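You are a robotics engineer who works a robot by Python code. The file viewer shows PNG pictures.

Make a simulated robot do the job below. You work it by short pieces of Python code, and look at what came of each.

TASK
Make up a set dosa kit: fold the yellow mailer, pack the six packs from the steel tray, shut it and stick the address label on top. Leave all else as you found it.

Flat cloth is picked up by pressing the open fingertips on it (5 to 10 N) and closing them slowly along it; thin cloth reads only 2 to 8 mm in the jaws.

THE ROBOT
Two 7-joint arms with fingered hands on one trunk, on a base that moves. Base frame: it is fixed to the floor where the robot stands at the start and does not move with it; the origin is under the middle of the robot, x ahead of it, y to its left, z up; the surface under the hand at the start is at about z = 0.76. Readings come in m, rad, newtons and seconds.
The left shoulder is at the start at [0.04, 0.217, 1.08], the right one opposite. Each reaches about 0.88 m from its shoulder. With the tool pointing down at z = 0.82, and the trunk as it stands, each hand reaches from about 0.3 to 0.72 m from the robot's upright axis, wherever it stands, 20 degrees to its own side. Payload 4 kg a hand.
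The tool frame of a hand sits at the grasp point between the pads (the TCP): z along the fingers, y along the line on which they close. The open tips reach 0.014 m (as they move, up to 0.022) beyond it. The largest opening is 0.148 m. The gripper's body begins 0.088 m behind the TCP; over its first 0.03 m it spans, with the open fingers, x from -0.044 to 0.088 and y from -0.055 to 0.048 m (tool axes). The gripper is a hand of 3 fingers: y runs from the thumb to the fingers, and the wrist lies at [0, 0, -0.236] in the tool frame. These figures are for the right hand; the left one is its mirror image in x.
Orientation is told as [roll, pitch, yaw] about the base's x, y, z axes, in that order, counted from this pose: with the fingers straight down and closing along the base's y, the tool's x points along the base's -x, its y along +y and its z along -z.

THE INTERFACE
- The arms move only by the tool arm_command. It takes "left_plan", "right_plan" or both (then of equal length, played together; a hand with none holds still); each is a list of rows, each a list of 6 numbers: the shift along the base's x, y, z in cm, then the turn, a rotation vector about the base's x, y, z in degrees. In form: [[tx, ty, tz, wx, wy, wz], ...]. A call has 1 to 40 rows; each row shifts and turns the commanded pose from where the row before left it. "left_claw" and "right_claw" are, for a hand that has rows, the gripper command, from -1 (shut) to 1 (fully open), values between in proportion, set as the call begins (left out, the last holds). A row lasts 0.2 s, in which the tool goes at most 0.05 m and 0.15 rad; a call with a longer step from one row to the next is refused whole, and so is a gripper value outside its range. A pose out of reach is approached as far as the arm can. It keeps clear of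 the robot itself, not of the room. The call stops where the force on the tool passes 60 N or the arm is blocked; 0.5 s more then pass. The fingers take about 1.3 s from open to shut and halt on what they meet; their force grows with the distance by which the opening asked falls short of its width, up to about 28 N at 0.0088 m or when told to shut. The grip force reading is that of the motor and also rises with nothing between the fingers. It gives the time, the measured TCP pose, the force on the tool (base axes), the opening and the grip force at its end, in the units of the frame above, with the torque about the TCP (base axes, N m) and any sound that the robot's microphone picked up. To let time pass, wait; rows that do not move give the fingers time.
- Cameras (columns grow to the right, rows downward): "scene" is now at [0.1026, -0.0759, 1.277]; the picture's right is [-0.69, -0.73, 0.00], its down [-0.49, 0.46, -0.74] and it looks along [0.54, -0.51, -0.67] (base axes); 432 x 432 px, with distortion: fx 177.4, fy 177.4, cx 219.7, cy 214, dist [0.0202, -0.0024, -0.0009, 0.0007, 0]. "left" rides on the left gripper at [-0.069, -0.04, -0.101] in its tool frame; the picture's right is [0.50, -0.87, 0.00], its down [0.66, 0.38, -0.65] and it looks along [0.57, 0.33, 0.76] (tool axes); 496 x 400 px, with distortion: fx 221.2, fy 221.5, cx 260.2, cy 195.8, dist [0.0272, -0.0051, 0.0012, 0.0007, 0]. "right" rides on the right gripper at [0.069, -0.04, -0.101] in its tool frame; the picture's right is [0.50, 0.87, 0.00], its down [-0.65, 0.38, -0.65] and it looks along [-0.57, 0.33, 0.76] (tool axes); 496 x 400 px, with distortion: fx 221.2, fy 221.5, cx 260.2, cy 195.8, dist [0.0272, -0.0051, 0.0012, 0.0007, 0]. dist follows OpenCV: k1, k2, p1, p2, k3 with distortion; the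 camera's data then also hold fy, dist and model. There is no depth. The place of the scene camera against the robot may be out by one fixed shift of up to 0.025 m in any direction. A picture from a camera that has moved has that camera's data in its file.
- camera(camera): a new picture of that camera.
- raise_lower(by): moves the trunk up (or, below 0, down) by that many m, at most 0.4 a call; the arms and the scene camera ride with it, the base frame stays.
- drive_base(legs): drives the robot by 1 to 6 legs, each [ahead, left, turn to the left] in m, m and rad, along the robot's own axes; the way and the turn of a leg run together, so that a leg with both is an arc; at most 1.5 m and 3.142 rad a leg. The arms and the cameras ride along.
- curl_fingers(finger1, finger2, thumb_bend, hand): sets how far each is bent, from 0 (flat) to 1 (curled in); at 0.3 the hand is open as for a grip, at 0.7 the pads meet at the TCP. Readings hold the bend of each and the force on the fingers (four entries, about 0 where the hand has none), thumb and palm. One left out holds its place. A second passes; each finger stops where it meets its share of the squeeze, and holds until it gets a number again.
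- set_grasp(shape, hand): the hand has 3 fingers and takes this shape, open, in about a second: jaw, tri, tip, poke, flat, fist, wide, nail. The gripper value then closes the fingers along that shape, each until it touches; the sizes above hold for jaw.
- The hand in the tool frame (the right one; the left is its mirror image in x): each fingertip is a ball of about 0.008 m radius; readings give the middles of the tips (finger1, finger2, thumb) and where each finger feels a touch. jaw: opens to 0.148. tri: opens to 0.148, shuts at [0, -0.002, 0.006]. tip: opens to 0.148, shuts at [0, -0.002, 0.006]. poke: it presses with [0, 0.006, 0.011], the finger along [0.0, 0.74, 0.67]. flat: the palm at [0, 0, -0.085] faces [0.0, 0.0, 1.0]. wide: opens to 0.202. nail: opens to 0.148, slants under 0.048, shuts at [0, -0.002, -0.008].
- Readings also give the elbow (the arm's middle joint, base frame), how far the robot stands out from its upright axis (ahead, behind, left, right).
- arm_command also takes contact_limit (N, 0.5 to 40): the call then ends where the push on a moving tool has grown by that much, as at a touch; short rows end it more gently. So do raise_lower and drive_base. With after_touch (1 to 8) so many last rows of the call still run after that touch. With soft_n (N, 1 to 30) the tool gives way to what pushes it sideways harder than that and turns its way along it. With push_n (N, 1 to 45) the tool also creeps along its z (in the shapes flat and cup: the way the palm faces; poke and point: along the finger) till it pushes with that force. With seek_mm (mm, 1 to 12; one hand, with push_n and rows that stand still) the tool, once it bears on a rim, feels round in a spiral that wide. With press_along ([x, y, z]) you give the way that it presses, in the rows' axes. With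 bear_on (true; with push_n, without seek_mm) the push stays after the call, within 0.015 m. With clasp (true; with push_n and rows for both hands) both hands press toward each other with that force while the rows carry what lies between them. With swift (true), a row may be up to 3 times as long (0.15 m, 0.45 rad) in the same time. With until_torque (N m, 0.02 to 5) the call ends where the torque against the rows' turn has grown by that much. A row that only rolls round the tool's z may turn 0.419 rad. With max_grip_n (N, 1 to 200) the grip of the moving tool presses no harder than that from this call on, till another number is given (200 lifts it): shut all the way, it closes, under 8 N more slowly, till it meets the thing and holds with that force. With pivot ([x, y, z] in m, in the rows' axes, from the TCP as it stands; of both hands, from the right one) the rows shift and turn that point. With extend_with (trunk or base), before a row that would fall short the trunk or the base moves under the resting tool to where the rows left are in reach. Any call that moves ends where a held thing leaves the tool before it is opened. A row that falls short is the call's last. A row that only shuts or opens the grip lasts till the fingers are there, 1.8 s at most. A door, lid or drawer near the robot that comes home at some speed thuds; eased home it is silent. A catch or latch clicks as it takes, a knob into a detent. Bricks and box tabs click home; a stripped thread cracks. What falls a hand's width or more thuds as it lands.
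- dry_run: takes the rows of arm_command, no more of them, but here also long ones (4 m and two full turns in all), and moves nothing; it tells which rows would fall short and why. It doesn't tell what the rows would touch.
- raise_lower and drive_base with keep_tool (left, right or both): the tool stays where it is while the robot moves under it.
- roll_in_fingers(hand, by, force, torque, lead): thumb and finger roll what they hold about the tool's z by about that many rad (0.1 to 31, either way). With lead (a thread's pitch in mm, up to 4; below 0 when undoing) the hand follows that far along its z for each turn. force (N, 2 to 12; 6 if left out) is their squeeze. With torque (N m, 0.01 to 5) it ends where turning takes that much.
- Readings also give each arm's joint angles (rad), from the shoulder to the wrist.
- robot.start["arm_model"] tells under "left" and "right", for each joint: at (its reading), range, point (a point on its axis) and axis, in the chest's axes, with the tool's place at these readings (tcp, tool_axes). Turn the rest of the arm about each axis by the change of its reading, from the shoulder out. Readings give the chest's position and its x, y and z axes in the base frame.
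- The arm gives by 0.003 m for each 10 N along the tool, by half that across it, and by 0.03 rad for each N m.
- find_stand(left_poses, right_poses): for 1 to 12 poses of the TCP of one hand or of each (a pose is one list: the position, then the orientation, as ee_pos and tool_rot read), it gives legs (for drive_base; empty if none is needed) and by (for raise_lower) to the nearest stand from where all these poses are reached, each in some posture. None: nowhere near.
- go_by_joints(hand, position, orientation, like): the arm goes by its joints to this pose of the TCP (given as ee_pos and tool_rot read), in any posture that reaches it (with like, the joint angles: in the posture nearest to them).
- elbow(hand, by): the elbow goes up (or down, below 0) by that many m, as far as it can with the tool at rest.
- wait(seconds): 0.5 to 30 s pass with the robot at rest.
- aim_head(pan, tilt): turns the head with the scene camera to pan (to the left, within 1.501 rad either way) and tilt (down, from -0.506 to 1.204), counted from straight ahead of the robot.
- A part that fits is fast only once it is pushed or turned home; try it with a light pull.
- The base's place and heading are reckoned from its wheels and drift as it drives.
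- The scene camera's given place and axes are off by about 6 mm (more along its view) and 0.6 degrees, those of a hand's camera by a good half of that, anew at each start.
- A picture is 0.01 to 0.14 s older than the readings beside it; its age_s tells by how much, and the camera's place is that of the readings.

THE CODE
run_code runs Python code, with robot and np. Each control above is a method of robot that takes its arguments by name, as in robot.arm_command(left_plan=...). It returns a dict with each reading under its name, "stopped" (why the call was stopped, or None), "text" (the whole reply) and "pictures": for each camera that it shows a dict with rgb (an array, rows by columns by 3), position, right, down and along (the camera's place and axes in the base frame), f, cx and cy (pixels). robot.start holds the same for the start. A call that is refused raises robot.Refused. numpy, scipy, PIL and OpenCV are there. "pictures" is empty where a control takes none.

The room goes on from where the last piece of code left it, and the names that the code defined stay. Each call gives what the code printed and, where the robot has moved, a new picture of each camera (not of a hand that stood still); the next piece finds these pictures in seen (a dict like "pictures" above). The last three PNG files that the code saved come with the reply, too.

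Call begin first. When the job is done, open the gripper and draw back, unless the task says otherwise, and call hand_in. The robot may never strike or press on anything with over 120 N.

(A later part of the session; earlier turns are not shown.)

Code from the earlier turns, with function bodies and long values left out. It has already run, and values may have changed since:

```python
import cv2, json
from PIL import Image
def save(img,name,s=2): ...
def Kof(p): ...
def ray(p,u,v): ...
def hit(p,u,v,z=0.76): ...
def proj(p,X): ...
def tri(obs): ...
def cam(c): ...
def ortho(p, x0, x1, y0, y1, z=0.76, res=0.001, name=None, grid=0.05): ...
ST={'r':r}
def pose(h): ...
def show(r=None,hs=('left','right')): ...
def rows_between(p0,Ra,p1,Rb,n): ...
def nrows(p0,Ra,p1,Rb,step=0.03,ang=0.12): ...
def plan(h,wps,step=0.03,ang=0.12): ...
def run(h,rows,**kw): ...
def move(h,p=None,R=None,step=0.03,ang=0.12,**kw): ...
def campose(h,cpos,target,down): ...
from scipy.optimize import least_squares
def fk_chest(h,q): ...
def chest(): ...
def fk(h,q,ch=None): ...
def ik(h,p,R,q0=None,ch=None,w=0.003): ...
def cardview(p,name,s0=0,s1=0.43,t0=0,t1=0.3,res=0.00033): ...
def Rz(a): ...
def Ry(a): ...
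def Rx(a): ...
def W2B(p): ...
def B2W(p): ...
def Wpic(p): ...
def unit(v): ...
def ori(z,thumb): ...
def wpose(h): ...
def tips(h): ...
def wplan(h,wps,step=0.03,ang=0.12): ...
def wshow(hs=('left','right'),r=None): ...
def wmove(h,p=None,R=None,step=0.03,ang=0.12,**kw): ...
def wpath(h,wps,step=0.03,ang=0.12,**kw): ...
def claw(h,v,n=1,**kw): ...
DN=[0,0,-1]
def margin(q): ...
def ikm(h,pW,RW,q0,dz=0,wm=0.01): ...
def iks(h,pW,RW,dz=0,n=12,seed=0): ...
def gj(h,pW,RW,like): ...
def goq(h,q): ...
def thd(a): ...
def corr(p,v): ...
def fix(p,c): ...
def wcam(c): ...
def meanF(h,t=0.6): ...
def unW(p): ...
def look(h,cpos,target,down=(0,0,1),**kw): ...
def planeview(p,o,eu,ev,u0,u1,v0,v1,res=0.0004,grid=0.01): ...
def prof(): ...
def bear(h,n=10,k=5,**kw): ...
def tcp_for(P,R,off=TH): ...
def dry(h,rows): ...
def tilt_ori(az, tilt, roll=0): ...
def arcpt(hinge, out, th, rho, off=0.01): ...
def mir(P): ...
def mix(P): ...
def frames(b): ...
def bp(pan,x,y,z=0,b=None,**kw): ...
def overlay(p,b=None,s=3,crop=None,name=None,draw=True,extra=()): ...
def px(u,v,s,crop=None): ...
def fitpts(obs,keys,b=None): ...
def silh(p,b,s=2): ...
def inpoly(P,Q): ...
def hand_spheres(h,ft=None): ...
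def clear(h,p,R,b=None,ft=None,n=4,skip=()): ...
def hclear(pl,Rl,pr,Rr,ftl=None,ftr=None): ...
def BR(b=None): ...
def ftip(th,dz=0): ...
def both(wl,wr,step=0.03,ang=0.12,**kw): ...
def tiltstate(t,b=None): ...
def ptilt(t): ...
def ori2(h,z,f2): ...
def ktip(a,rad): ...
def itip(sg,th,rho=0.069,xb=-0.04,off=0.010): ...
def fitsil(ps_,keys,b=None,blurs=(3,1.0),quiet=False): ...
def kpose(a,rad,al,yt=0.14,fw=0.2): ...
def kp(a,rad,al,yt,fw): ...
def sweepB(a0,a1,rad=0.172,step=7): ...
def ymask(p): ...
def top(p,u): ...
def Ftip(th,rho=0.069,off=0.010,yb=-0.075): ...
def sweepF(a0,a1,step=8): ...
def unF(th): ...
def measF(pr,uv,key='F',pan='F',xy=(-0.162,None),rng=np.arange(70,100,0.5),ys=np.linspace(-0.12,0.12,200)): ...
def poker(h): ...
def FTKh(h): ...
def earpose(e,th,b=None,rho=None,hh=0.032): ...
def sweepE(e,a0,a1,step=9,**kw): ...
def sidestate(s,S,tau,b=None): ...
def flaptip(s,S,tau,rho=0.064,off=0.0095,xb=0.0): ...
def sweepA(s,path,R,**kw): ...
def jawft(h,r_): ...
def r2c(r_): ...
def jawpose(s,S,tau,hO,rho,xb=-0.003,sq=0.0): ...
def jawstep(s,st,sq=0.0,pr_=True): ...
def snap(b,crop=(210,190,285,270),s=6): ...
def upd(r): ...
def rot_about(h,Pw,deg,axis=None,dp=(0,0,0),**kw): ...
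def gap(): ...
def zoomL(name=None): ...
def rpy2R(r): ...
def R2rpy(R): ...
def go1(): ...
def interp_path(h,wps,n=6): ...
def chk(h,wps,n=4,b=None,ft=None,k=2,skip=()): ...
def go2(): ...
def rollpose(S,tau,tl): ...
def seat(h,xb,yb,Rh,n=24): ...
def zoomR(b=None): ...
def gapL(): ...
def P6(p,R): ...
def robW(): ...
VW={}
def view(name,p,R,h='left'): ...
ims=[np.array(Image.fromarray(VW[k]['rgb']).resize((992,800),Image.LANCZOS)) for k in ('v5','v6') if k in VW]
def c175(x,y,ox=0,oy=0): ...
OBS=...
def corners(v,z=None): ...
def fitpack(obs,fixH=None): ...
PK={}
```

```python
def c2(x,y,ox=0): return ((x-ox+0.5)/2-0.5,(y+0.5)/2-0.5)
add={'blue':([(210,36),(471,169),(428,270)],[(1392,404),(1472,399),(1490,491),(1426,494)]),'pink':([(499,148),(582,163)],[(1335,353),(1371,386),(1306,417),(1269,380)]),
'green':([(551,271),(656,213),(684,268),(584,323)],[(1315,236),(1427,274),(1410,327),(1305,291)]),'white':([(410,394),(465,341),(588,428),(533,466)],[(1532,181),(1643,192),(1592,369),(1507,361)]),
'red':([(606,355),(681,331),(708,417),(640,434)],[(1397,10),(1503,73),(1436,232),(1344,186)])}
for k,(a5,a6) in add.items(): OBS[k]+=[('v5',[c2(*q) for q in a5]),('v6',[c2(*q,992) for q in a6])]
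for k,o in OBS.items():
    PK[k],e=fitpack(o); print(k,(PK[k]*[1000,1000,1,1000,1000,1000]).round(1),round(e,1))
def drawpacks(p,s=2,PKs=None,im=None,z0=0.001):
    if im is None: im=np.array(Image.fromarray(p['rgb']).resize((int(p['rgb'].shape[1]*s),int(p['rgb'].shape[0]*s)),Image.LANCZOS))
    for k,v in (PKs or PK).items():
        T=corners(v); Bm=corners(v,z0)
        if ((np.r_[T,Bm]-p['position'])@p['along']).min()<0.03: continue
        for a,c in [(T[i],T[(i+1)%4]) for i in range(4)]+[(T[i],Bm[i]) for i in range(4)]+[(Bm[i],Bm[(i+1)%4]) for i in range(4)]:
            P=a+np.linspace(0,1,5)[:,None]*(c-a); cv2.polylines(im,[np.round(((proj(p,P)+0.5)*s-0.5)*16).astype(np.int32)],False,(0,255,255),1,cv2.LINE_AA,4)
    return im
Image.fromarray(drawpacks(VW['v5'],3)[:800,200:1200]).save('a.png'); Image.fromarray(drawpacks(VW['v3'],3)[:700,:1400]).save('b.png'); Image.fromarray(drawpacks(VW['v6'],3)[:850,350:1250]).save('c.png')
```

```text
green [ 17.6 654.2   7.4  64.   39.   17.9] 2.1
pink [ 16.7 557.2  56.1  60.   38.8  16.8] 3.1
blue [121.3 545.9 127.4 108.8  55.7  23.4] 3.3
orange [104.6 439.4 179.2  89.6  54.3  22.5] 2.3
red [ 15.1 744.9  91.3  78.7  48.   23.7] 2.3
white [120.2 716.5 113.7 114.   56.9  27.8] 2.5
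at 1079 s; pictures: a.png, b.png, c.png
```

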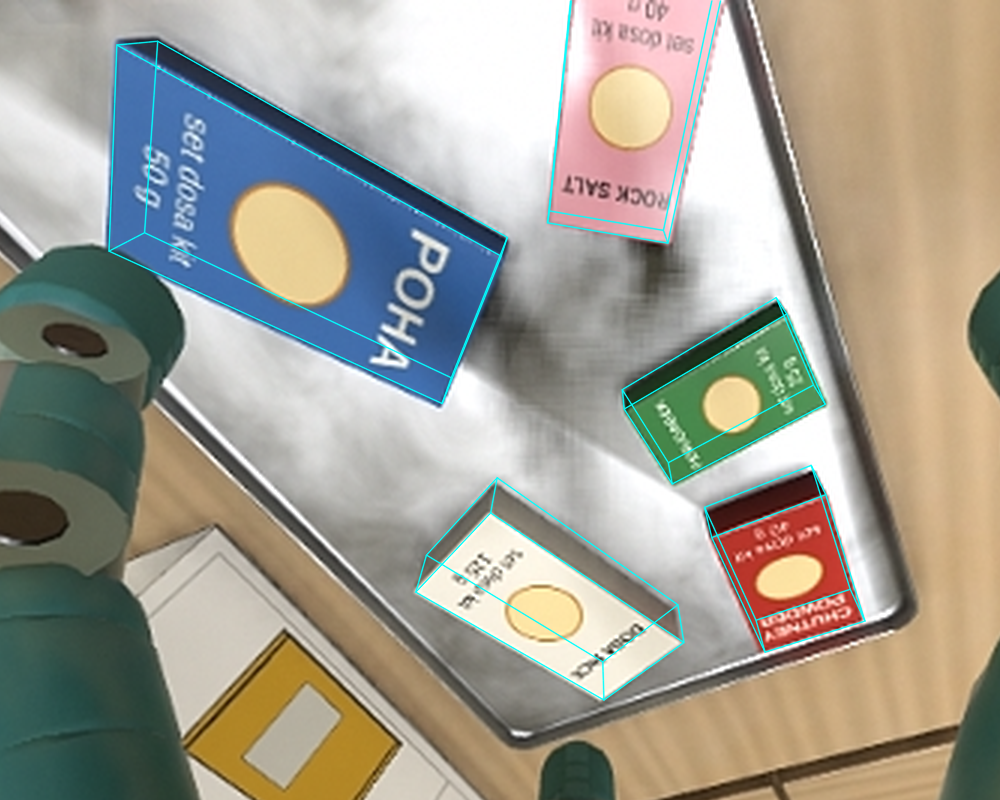

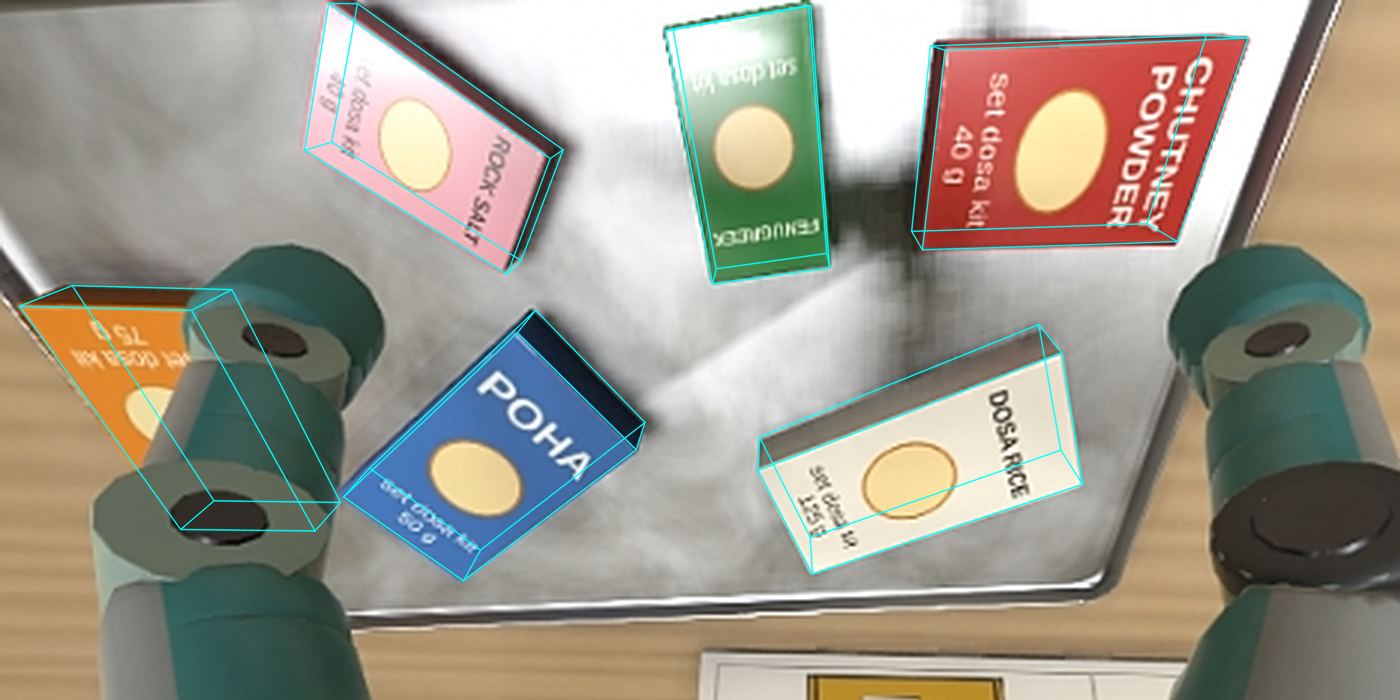

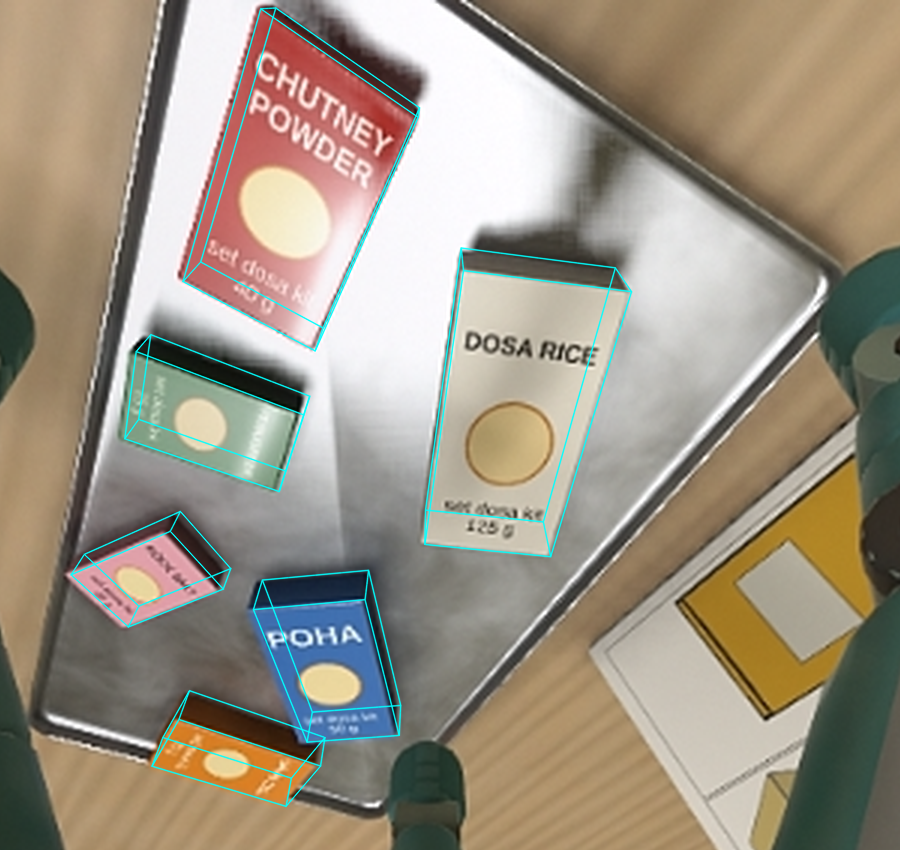

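```python
ims=[]
for k,crop in (('v4',(150,0,290,220)),('v1',(165,60,380,170)),('v5',(215,150,385,260))):
    ims.append(overlay(VW[k],s=6,crop=crop,draw=False))
Image.fromarray(ims[0]).save('a.png'); Image.fromarray(np.vstack([ims[1][:,:1020],ims[2]])).save('b.png')
o=[ortho(VW[k],-0.06,0.25,0.36,0.86,z=0.012,res=0.0007,grid=0.05) for k in ('v2','v4','v6','v5')]
Image.fromarray(np.vstack([np.hstack(o[:2]),np.hstack(o[2:])])).save('c.png')
```

```text
at 1079 s; pictures: a.png, b.png, c.png
```

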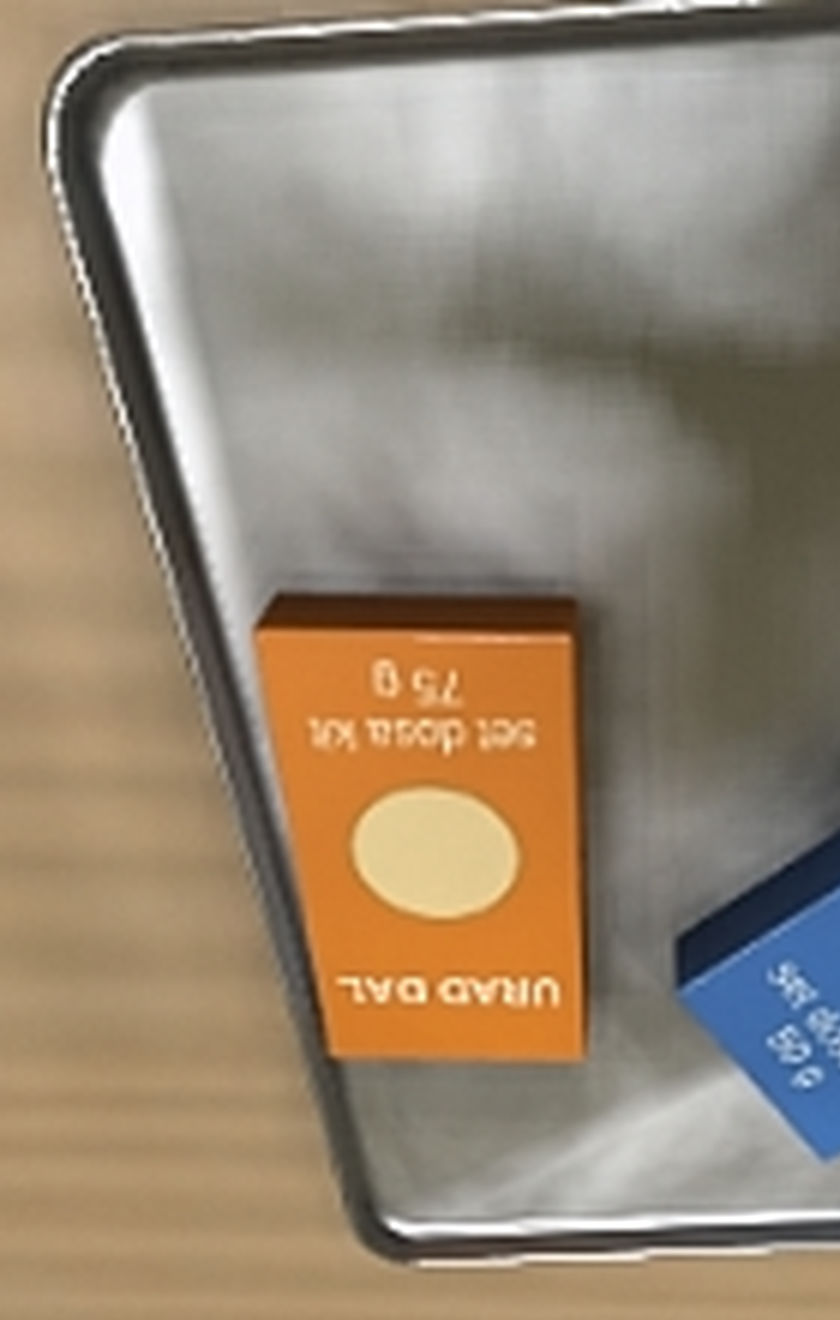

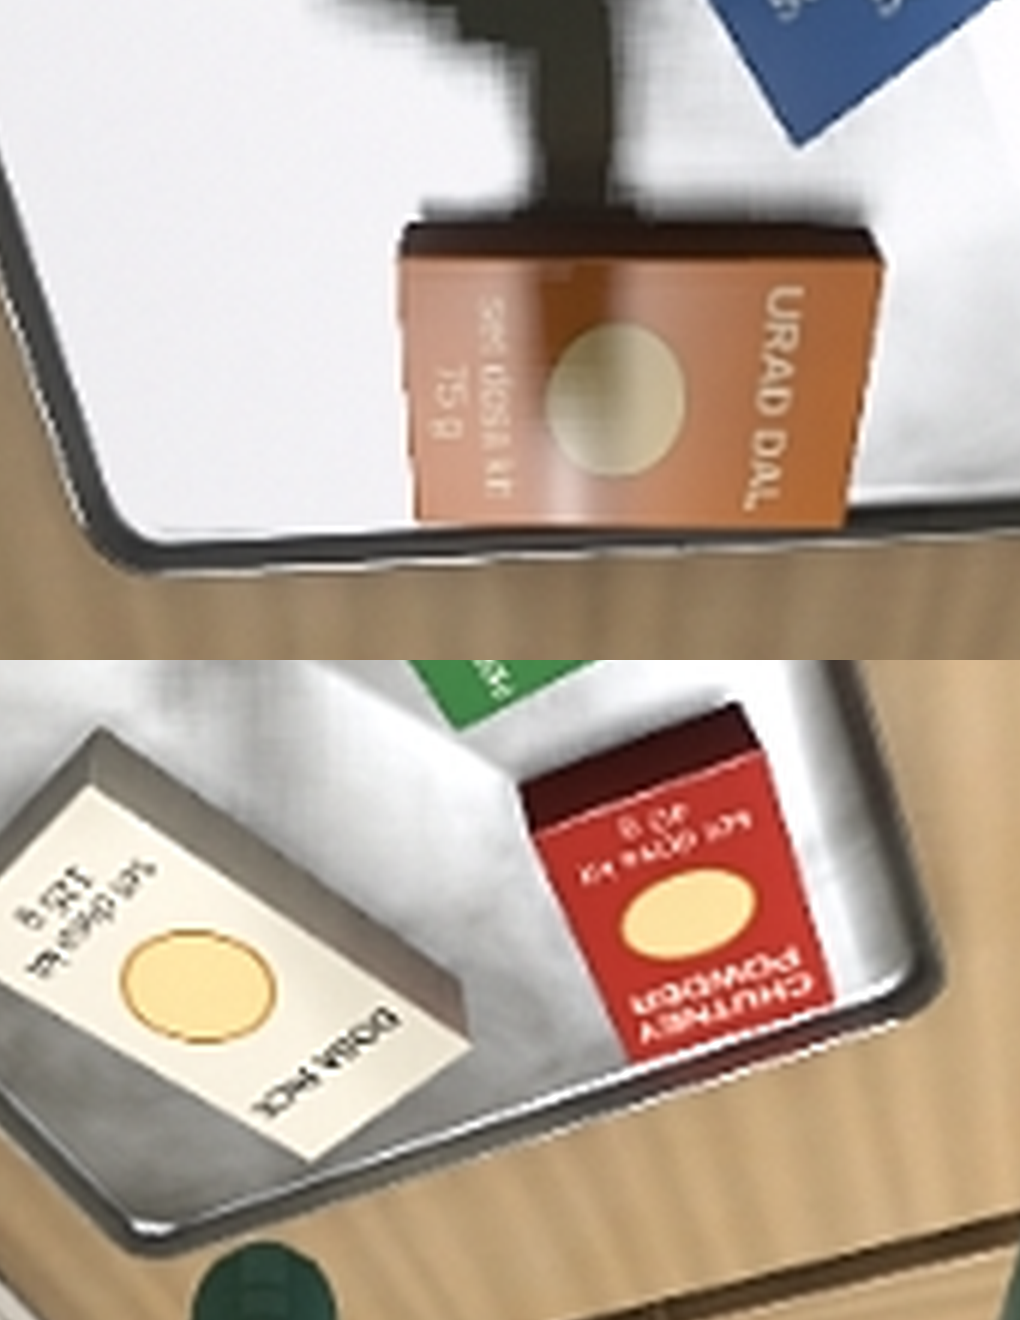

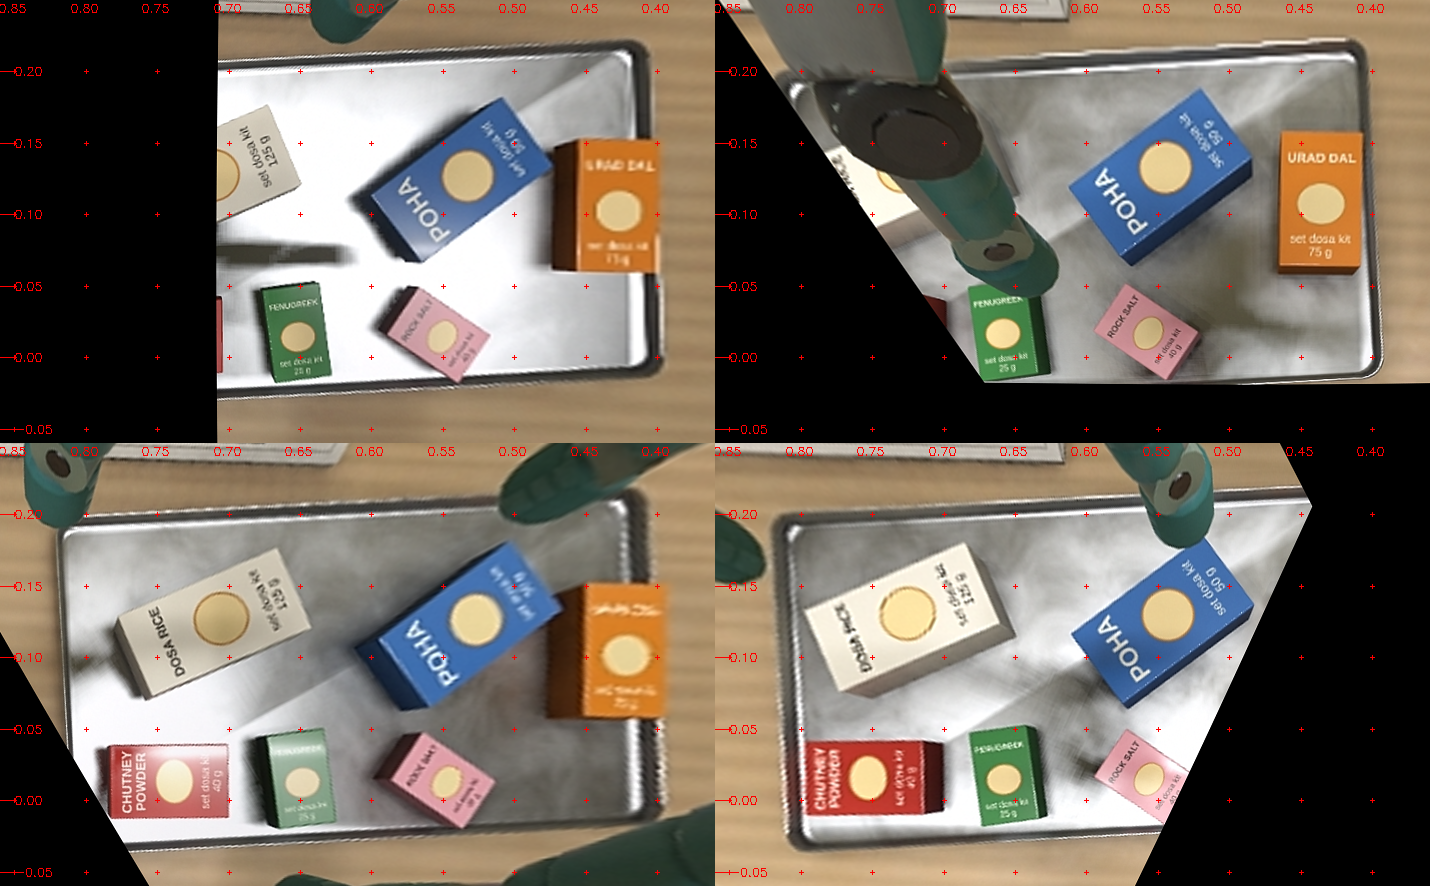

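```python
FG=[]
for rr in (0.052,0.036):
    claw('left',r2c(rr),n=4); upd(robot.wait(seconds=0.5)); FG.append((np.array(ST['r']['left_fingertips']),wcam('left'),wpose('left'))); print(FG[-1][0])
Image.fromarray(np.vstack([overlay(f[1],s=4,crop=(20,90,480,260),draw=False) for f in FG])).save('a.png')
```

```text
[[-0.045   0.0263  0.006 ]
 [ 0.0446  0.0257  0.0065]
 [ 0.001  -0.052   0.0063]]
[[-0.0314  0.0178  0.0061]
 [ 0.0311  0.0188  0.0055]
 [ 0.0003 -0.0367  0.0062]]
at 1084 s; pictures: scene, left, a.png
```

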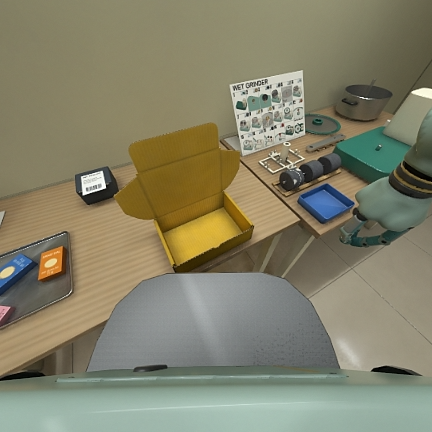

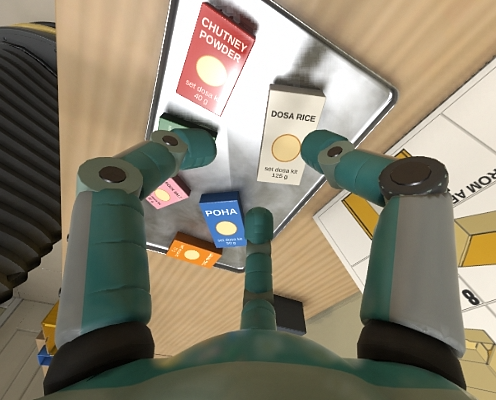

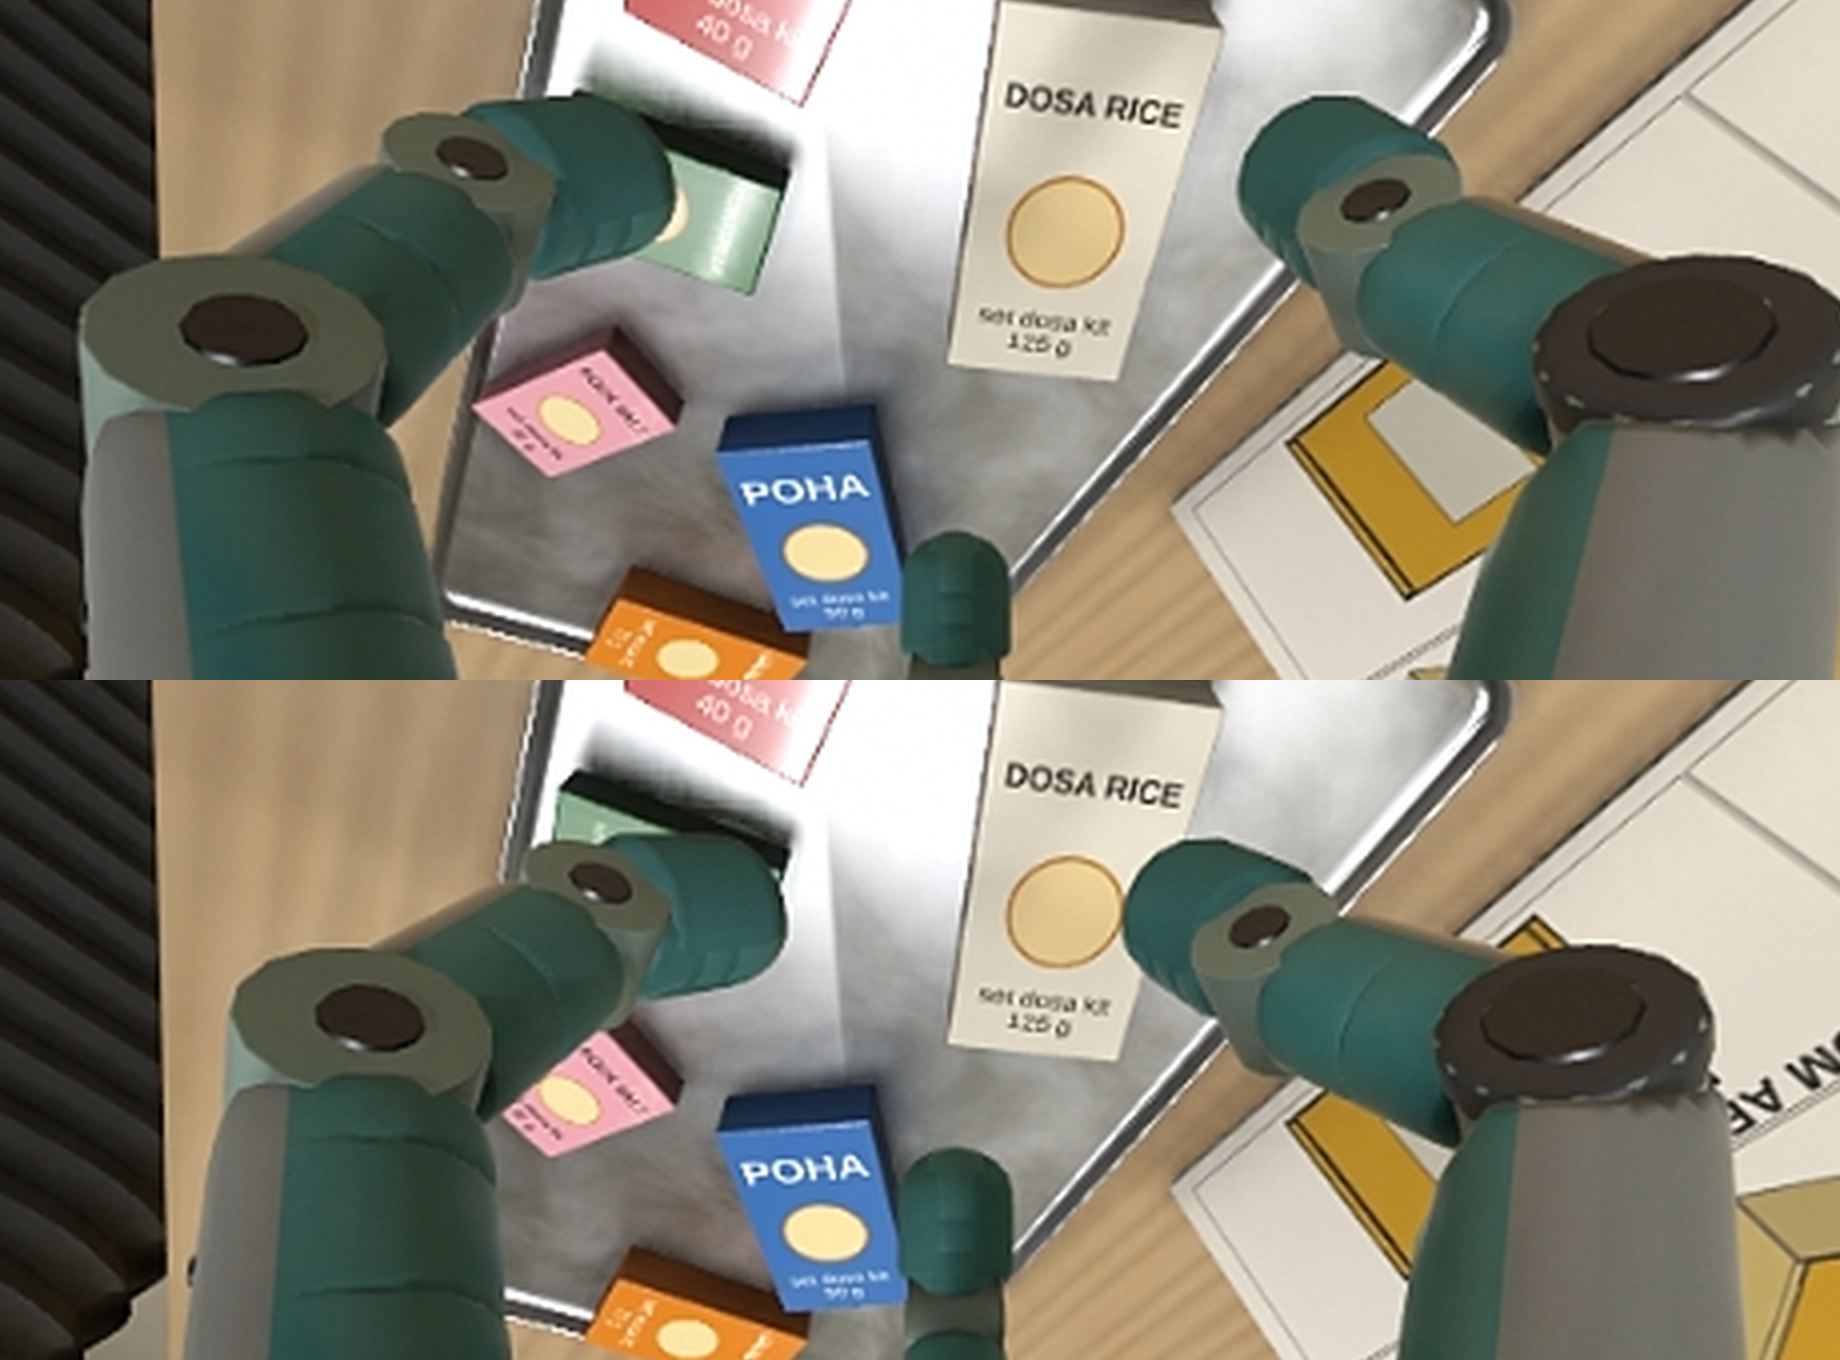

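```python
def jointpos(f,uv,dv,off):
    ft,pic,(p,R)=f; d=R.T@ray(pic,(uv[0]+0.5)/4-0.5+20,(uv[1]+0.5)/4-0.5+90); o=R.T@(pic['position']-p)
    n=np.cross([0,0,1.],dv); n=n if o@n>0 else -n; t=(off-o@n)/(d@n); X=o+t*d; return (np.array([X@dv,X[2]])*1000).round(1)
for f,dy,pts in ((FG[0],0,((472,158),(243,330),(1375,200),(1682,328))),(FG[1],680,((600,882),(370,1017),(1258,927),(1563,1018)))):
    d1=np.array([-0.866,0.5,0]); dt=np.array([0,-1.,0])
    print(f[0][2],[jointpos(f,(q[0],q[1]-dy),d,o) for q,d,o in zip(pts,(d1,d1,dt,dt),(0.009,0.011,0.009,0.011))])
claw('left',1,n=1)
wmove('left',np.array([0.0,0.45,0.2]),ori(DN,thd(90)),step=0.04)
view('b1',(-0.05,0.10,0.19),ori(DN,thd(75)))
view('b2',(-0.06,-0.01,0.17),ori(DN,thd(120)))
wshow(('left',))
overlay(VW['b1'],s=3,name='a.png'); overlay(VW['b2'],s=3,name='b.png')
```

```text
[ 0.001  -0.052   0.0063] [array([ 62.8, -14.7]), array([ 64.9, -49.1]), array([ 55.1, -16. ]), array([ 65.4, -48.9])]
[ 0.0003 -0.0367  0.0062] [array([ 50.6, -12.2]), array([ 58.4, -45.4]), array([ 43., -15.]), array([ 59.2, -45.9])]
left W [-60.9 -10.6 170.6] z [-0. -0. -1.] th [-0.49  0.87 -0.  ] F [-0.1  0.3  0.1] w 0.1464 ff [0.1, 0.0, 0.1, 0.0, 0.1] q [1.67, 0.28, -1.48, 1.98, 2.36, -2.0, 1.78]
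   left joints allow a turn about the tool's z of : [5.411, -2.443]
at 1093 s; pictures: scene, left, a.png, b.png
```

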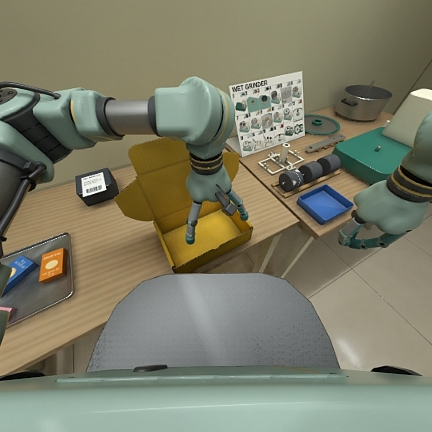

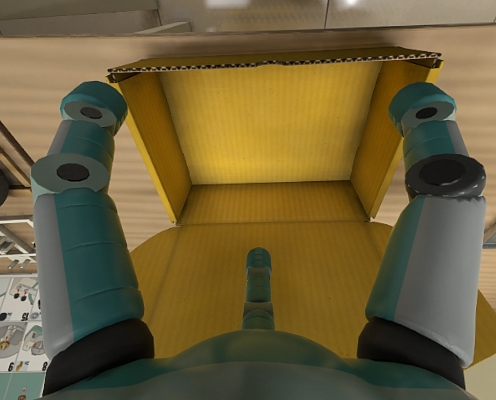

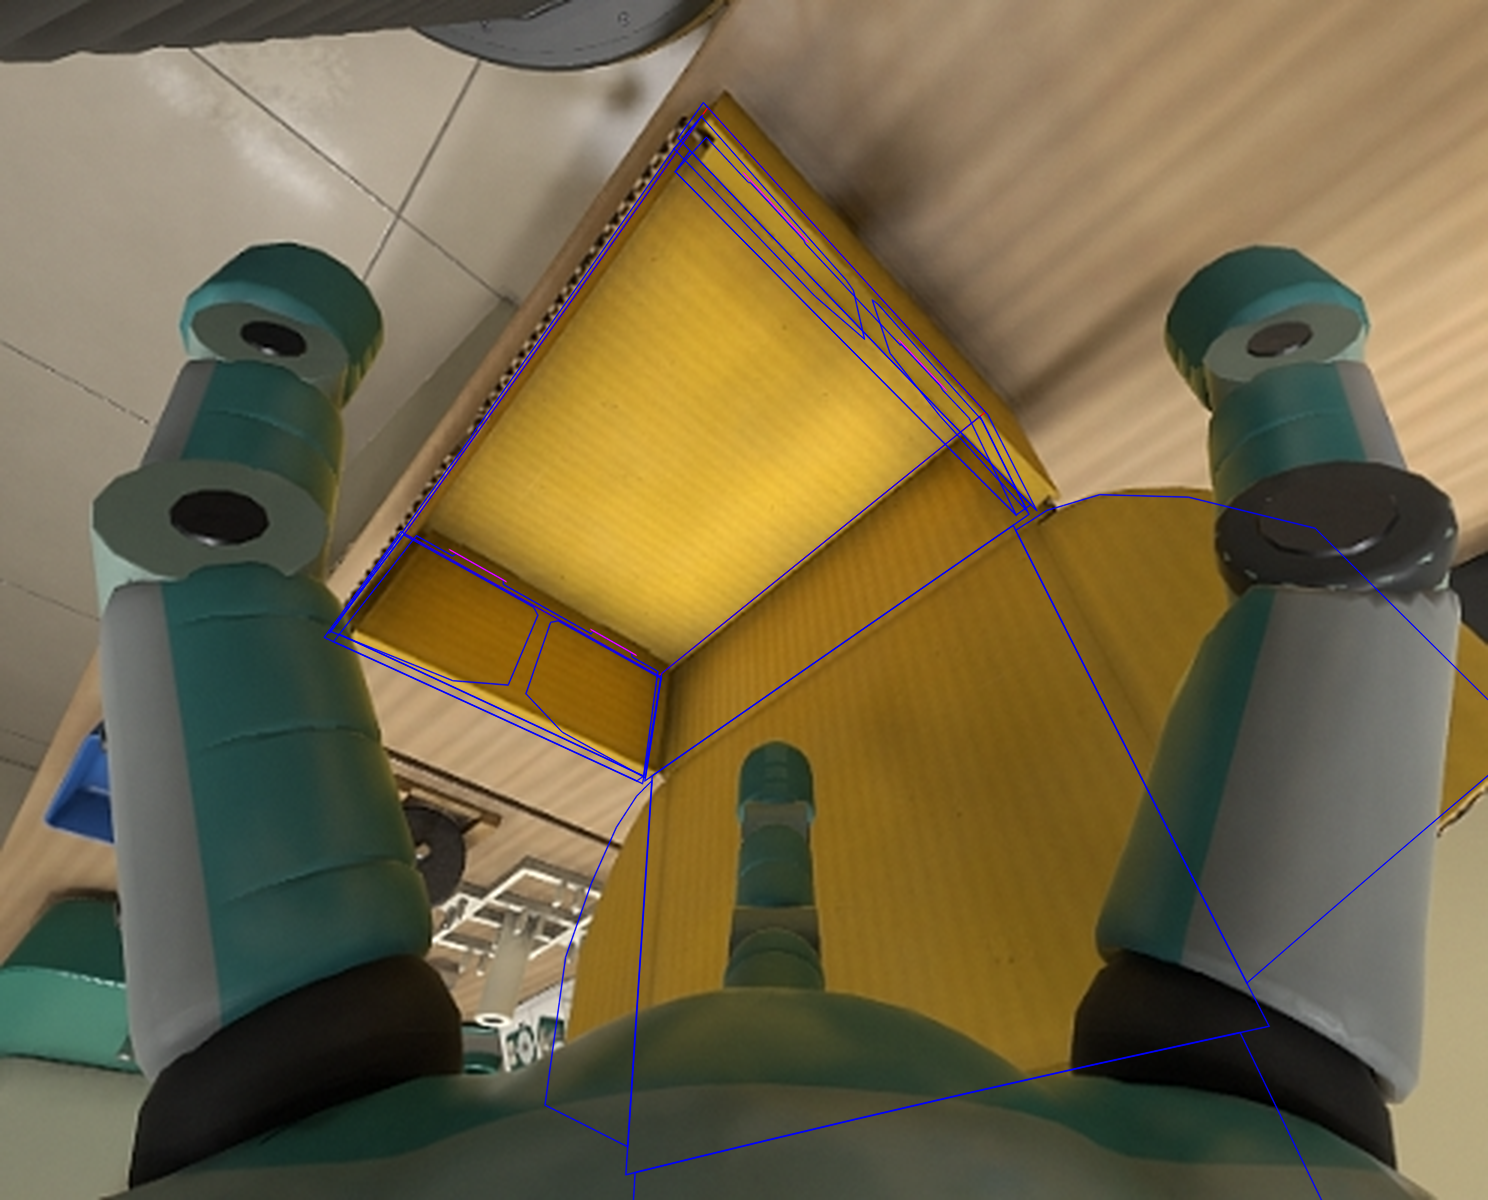

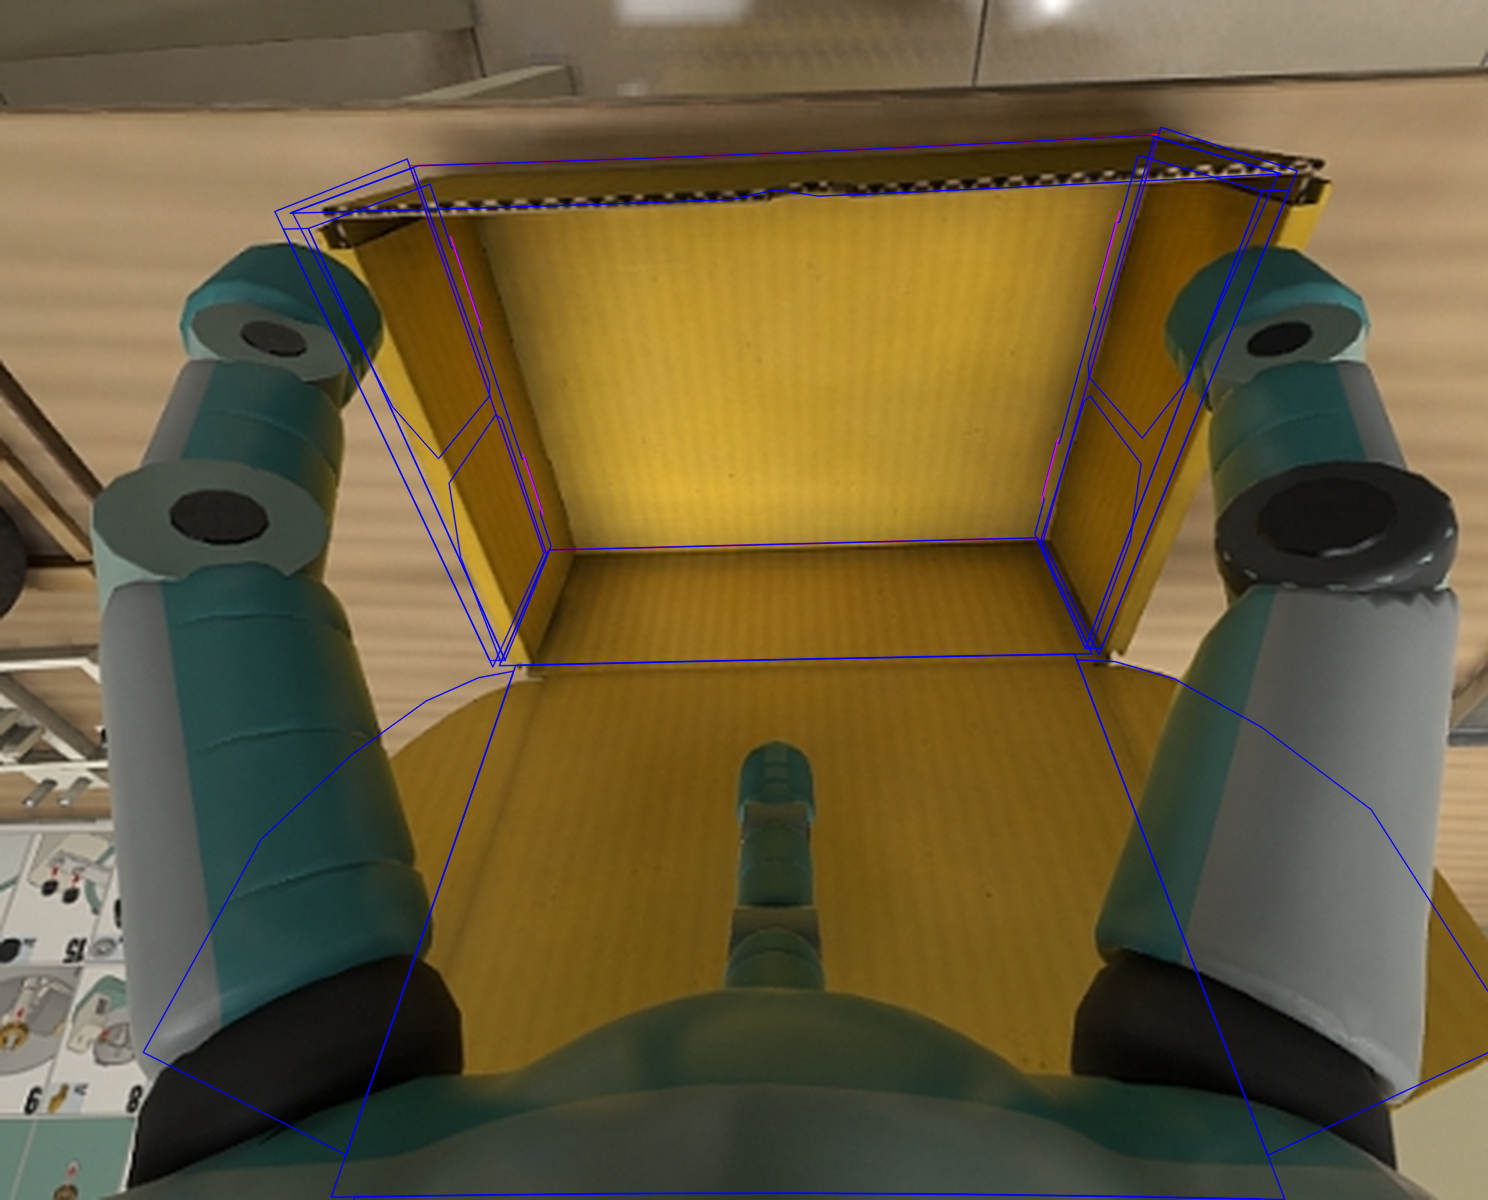

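```python
def c3(x,y): return ((x+0.5)/3-0.5,(y+0.5)/3-0.5)
b1,b2=VW['b1'],VW['b2']
BX=fitpts([(b2,'F',(-0.162,-0.125),c3(322,210)),(b2,'F',(-0.162,0.125),c3(1324,163)),(b2,'base',(0.083,-0.1205),c3(574,552)),(b2,'base',(0.083,0.1205),c3(1050,540)),(b2,'B',(0.163,-0.118),c3(540,677)),(b2,'B',(0.163,0.118),c3(1097,662)),
  (b1,'base',(0.083,-0.1205),c3(668,672)),(b1,'base',(-0.086,0.129),c3(725,93)),(b1,'SL',(0.086,0.207),c3(1058,497))],['x','y','yaw','F','B'])
RIM=np.array([[-0.013,0.396],[0.220,0.408],[0.200,0.818],[-0.033,0.808]])
def objclear(h,p,R,ft,objs,skip=(),rim=True,n=4):
    sp=hand_spheres(h,ft); C=np.array([s_[1] for s_ in sp])@R.T+p; rad=np.array([s_[2] for s_ in sp]); res=[]
    for k,v in objs.items():
        if k in skip: continue
        L=(C-[v[0],v[1],0])@Rz(v[2]); d=np.maximum(np.abs(L[:,:2])-[v[3]/2,v[4]/2],0); dd=np.sqrt((d**2).sum(1)+np.maximum(L[:,2]-v[5],0)**2)-rad; i=dd.argmin(); res.append((round(1000*dd[i]),sp[i][0],k))
    if rim:
        dm=np.full(len(C),9.)
        for i in range(4):
            a,c=RIM[i],RIM[(i+1)%4]; s_=np.clip((C[:,:2]-a)@(c-a)/((c-a)@(c-a)),0,1); dm=np.minimum(dm,np.linalg.norm(C[:,:2]-a-s_[:,None]*(c-a),axis=1))
        dd=np.hypot(np.maximum(dm-0.004,0),np.maximum(C[:,2]-0.013,0))-rad; i=dd.argmin(); res.append((round(1000*dd[i]),sp[i][0],'rim'))
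    res.sort(); return ' '.join('%s-%s:%d'%(g,k,x) for x,g,k in res[:n])
def grasp(v,az,mode,zt):
    # az: thumb azimuth; returns TCP, R, r, offset of pack centre from axis along thumb
    if mode=='side': r_=(v[4]+0.016)/1.5; off=r_/4
    else: r_=(v[4]/2+0.008)/0.866; off=r_-0.008-v[3]/2
    t=np.array(thd(az)); return np.array([v[0],v[1],zt+0.006])-off*t,ori(DN,t),r_,off
GR={'white':(PK['white'][2]-90,'side',0.018),'blue':(PK['blue'][2]+90,'side',0.015),'red':(PK['red'][2]-90,'side',0.018),'green':(PK['green'][2],'T',0.0125),'pink':(PK['pink'][2]+90,'side',0.0125)}
left=dict(PK)
for k in ('white','blue','red','green','pink'):
    p_,R_,r_,off=grasp(PK[k],*GR[k]); print(k,(p_*1000).round(),round(r_,4),round(off,4),objclear('left',p_,R_,jawft('left',r_+0.006),left)); left.pop(k)
    q,e,_=ikm('left',p_,R_,np.array([1.3,1.2,-1.3,1.8,2.0,-1.8,np.radians(GR[k][0]-90)])); print('    q',q.round(2),round(e,4))
for k,yb,z0 in (('white',-0.054,0.002),('blue',0.043,0.002)):
    c=bp('base',0.003,yb,0); v=np.r_[c[:2],BX['yaw'],PK[k][3:]]; p_,R_,r_,off=grasp(v,90+BX['yaw'],'side',GR[k][2]+z0-0.001)
    print(k,(p_*1000).round(),clear('left',p_,R_,ft=jawft('left',r_+0.005),skip=('base',),n=6)); q,e,_=ikm('left',p_,R_,np.array([1.6,.3,-1.5,1.8,2.0,-1.8,1.2])); print('    q',q.round(2),round(e,4))
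```

```text
{'x': -0.0135, 'y': 0.0013, 'yaw': 1.9, 'F': 85.7, 'B': 87.0} res [-0.4 -0.4 -1.8 -0.1  0.6  0.4 -1.4 -0.1  0.2 -0.8 -1.4  0.1  3.1 -2.4
  0.3 -2.9  1.1  0.9]
white [109. 712.  24.] 0.0486 0.0122 f1T-white:3 f1m-red:15 thm-rim:32 f2m-blue:40
    q [ 1.18  1.75 -1.62  1.3   2.16 -1.39 -2.36] 0.0003
blue [131. 553.  21.] 0.0478 0.012 f2T-blue:3 f1m-rim:20 thm-orange:43 thm-pink:51
    q [ 0.37  1.67 -0.78  1.69  2.   -1.36  1.56] 0.0001
red [  4. 745.  24.] 0.0427 0.0107 f2T-rim:-1 f2T-red:3 f2m-green:23 f2m-pink:103
    q [ 1.81  2.09 -1.91  1.53  1.98 -1.73 -2.65] 0.0004
green [ 26. 655.  19.] 0.0318 -0.0082 f2T-green:5 f1m-rim:16 f2m-pink:16 f2p-orange:138
    q [ 1.16  1.96 -1.68  1.79  1.97 -1.25 -2.39] 0.0003
pink [ 24. 552.  19.] 0.0365 0.0091 thT-rim:-1 f2T-pink:5 f1m-orange:44
    q [ 0.46  1.91 -1.16  2.07  1.81 -0.98  0.38] 0.0001
white [ -8. -65.  25.] f1p-IR:9 f2p-IR:9 f1T-table:11 f1p-sR:11 f2p-sR:11 f1p-eFR:12
    q [ 1.4   0.19 -1.61  1.62  1.97 -1.82  0.94] 0.0001
blue [-12.  32.  22.] f1T-table:8 thp-IL:11 thp-sL:13 f2p-B:14 thm-IL:15 thp-eBL:16
    q [ 1.41  0.44 -1.67  1.96  1.93 -1.78  1.02] 0.0001
at 1093 s; pictures: none, as the robot has not moved
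```

```python
def over(k,az=None,mode=None,zt=None,dr=0.008,shift=(0,0,0),via=()):
    g=GR[k]; p_,R_,r_,off=grasp(PK[k],*g); p_=p_+shift
    wpath('left',list(via)+[(np.r_[p_[:2],0.13],R_)],step=0.04,ang=0.14,left_claw=r2c(r_+dr+0.004))
    wmove('left',np.r_[p_[:2],PK[k][5]+0.024],R_,step=0.025,left_claw=r2c(r_+dr)); wmove('left',np.r_[p_[:2],PK[k][5]+0.022],R_)
    print('pose err',((wpose('left')[0]-p_)*1000).round(1),'r',np.linalg.norm(np.array(ST['r']['left_fingertips'])[:,:2],axis=1).round(4),round(r_,4))
    return p_,R_,r_,off
def tipdots(pic,im,s,z):
    for t in tips('left'):
        c=np.array([[t[0]+0.008*np.cos(a),t[1]+0.008*np.sin(a),z] for a in np.linspace(0,6.3,14)]); cv2.polylines(im,[np.round(((proj(pic,c)+0.5)*s-0.5)*16).astype(np.int32)],False,(255,0,255),1,cv2.LINE_AA,4)
    return im
def chkpic(k,name='a.png'):
    pic=wcam('left'); Image.fromarray(tipdots(pic,drawpacks(pic,2.5,{k:PK[k]}),2.5,PK[k][5])).save(name)
G=over('white',via=[(np.array([-0.05,0.33,0.19]),ori(DN,thd(80)))]); chkpic('white')
```

```text
!! left hand out of reach, approached as far as the arm can : row 6 (row 6: joint 4 at its end (1 is at the shoulder); short by 0.01 m and 0.017 rad)
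  !! left hand out of reach, approached as far as the arm can : row 1 (row 1: joint 4 at its end (1 is at the shoulder); short by 0.013 m and 0.035 rad)
  !! left hand out of reach, approached as far as the arm can : row 1 (row 1: joint 4 at its end (1 is at the shoulder); short by 0.011 m and 0.017 rad)
pose err [-148.2 -476.6  153. ] r [0.0573 0.0569 0.0571] 0.0486
at 1096 s; pictures: scene, left, a.png
```

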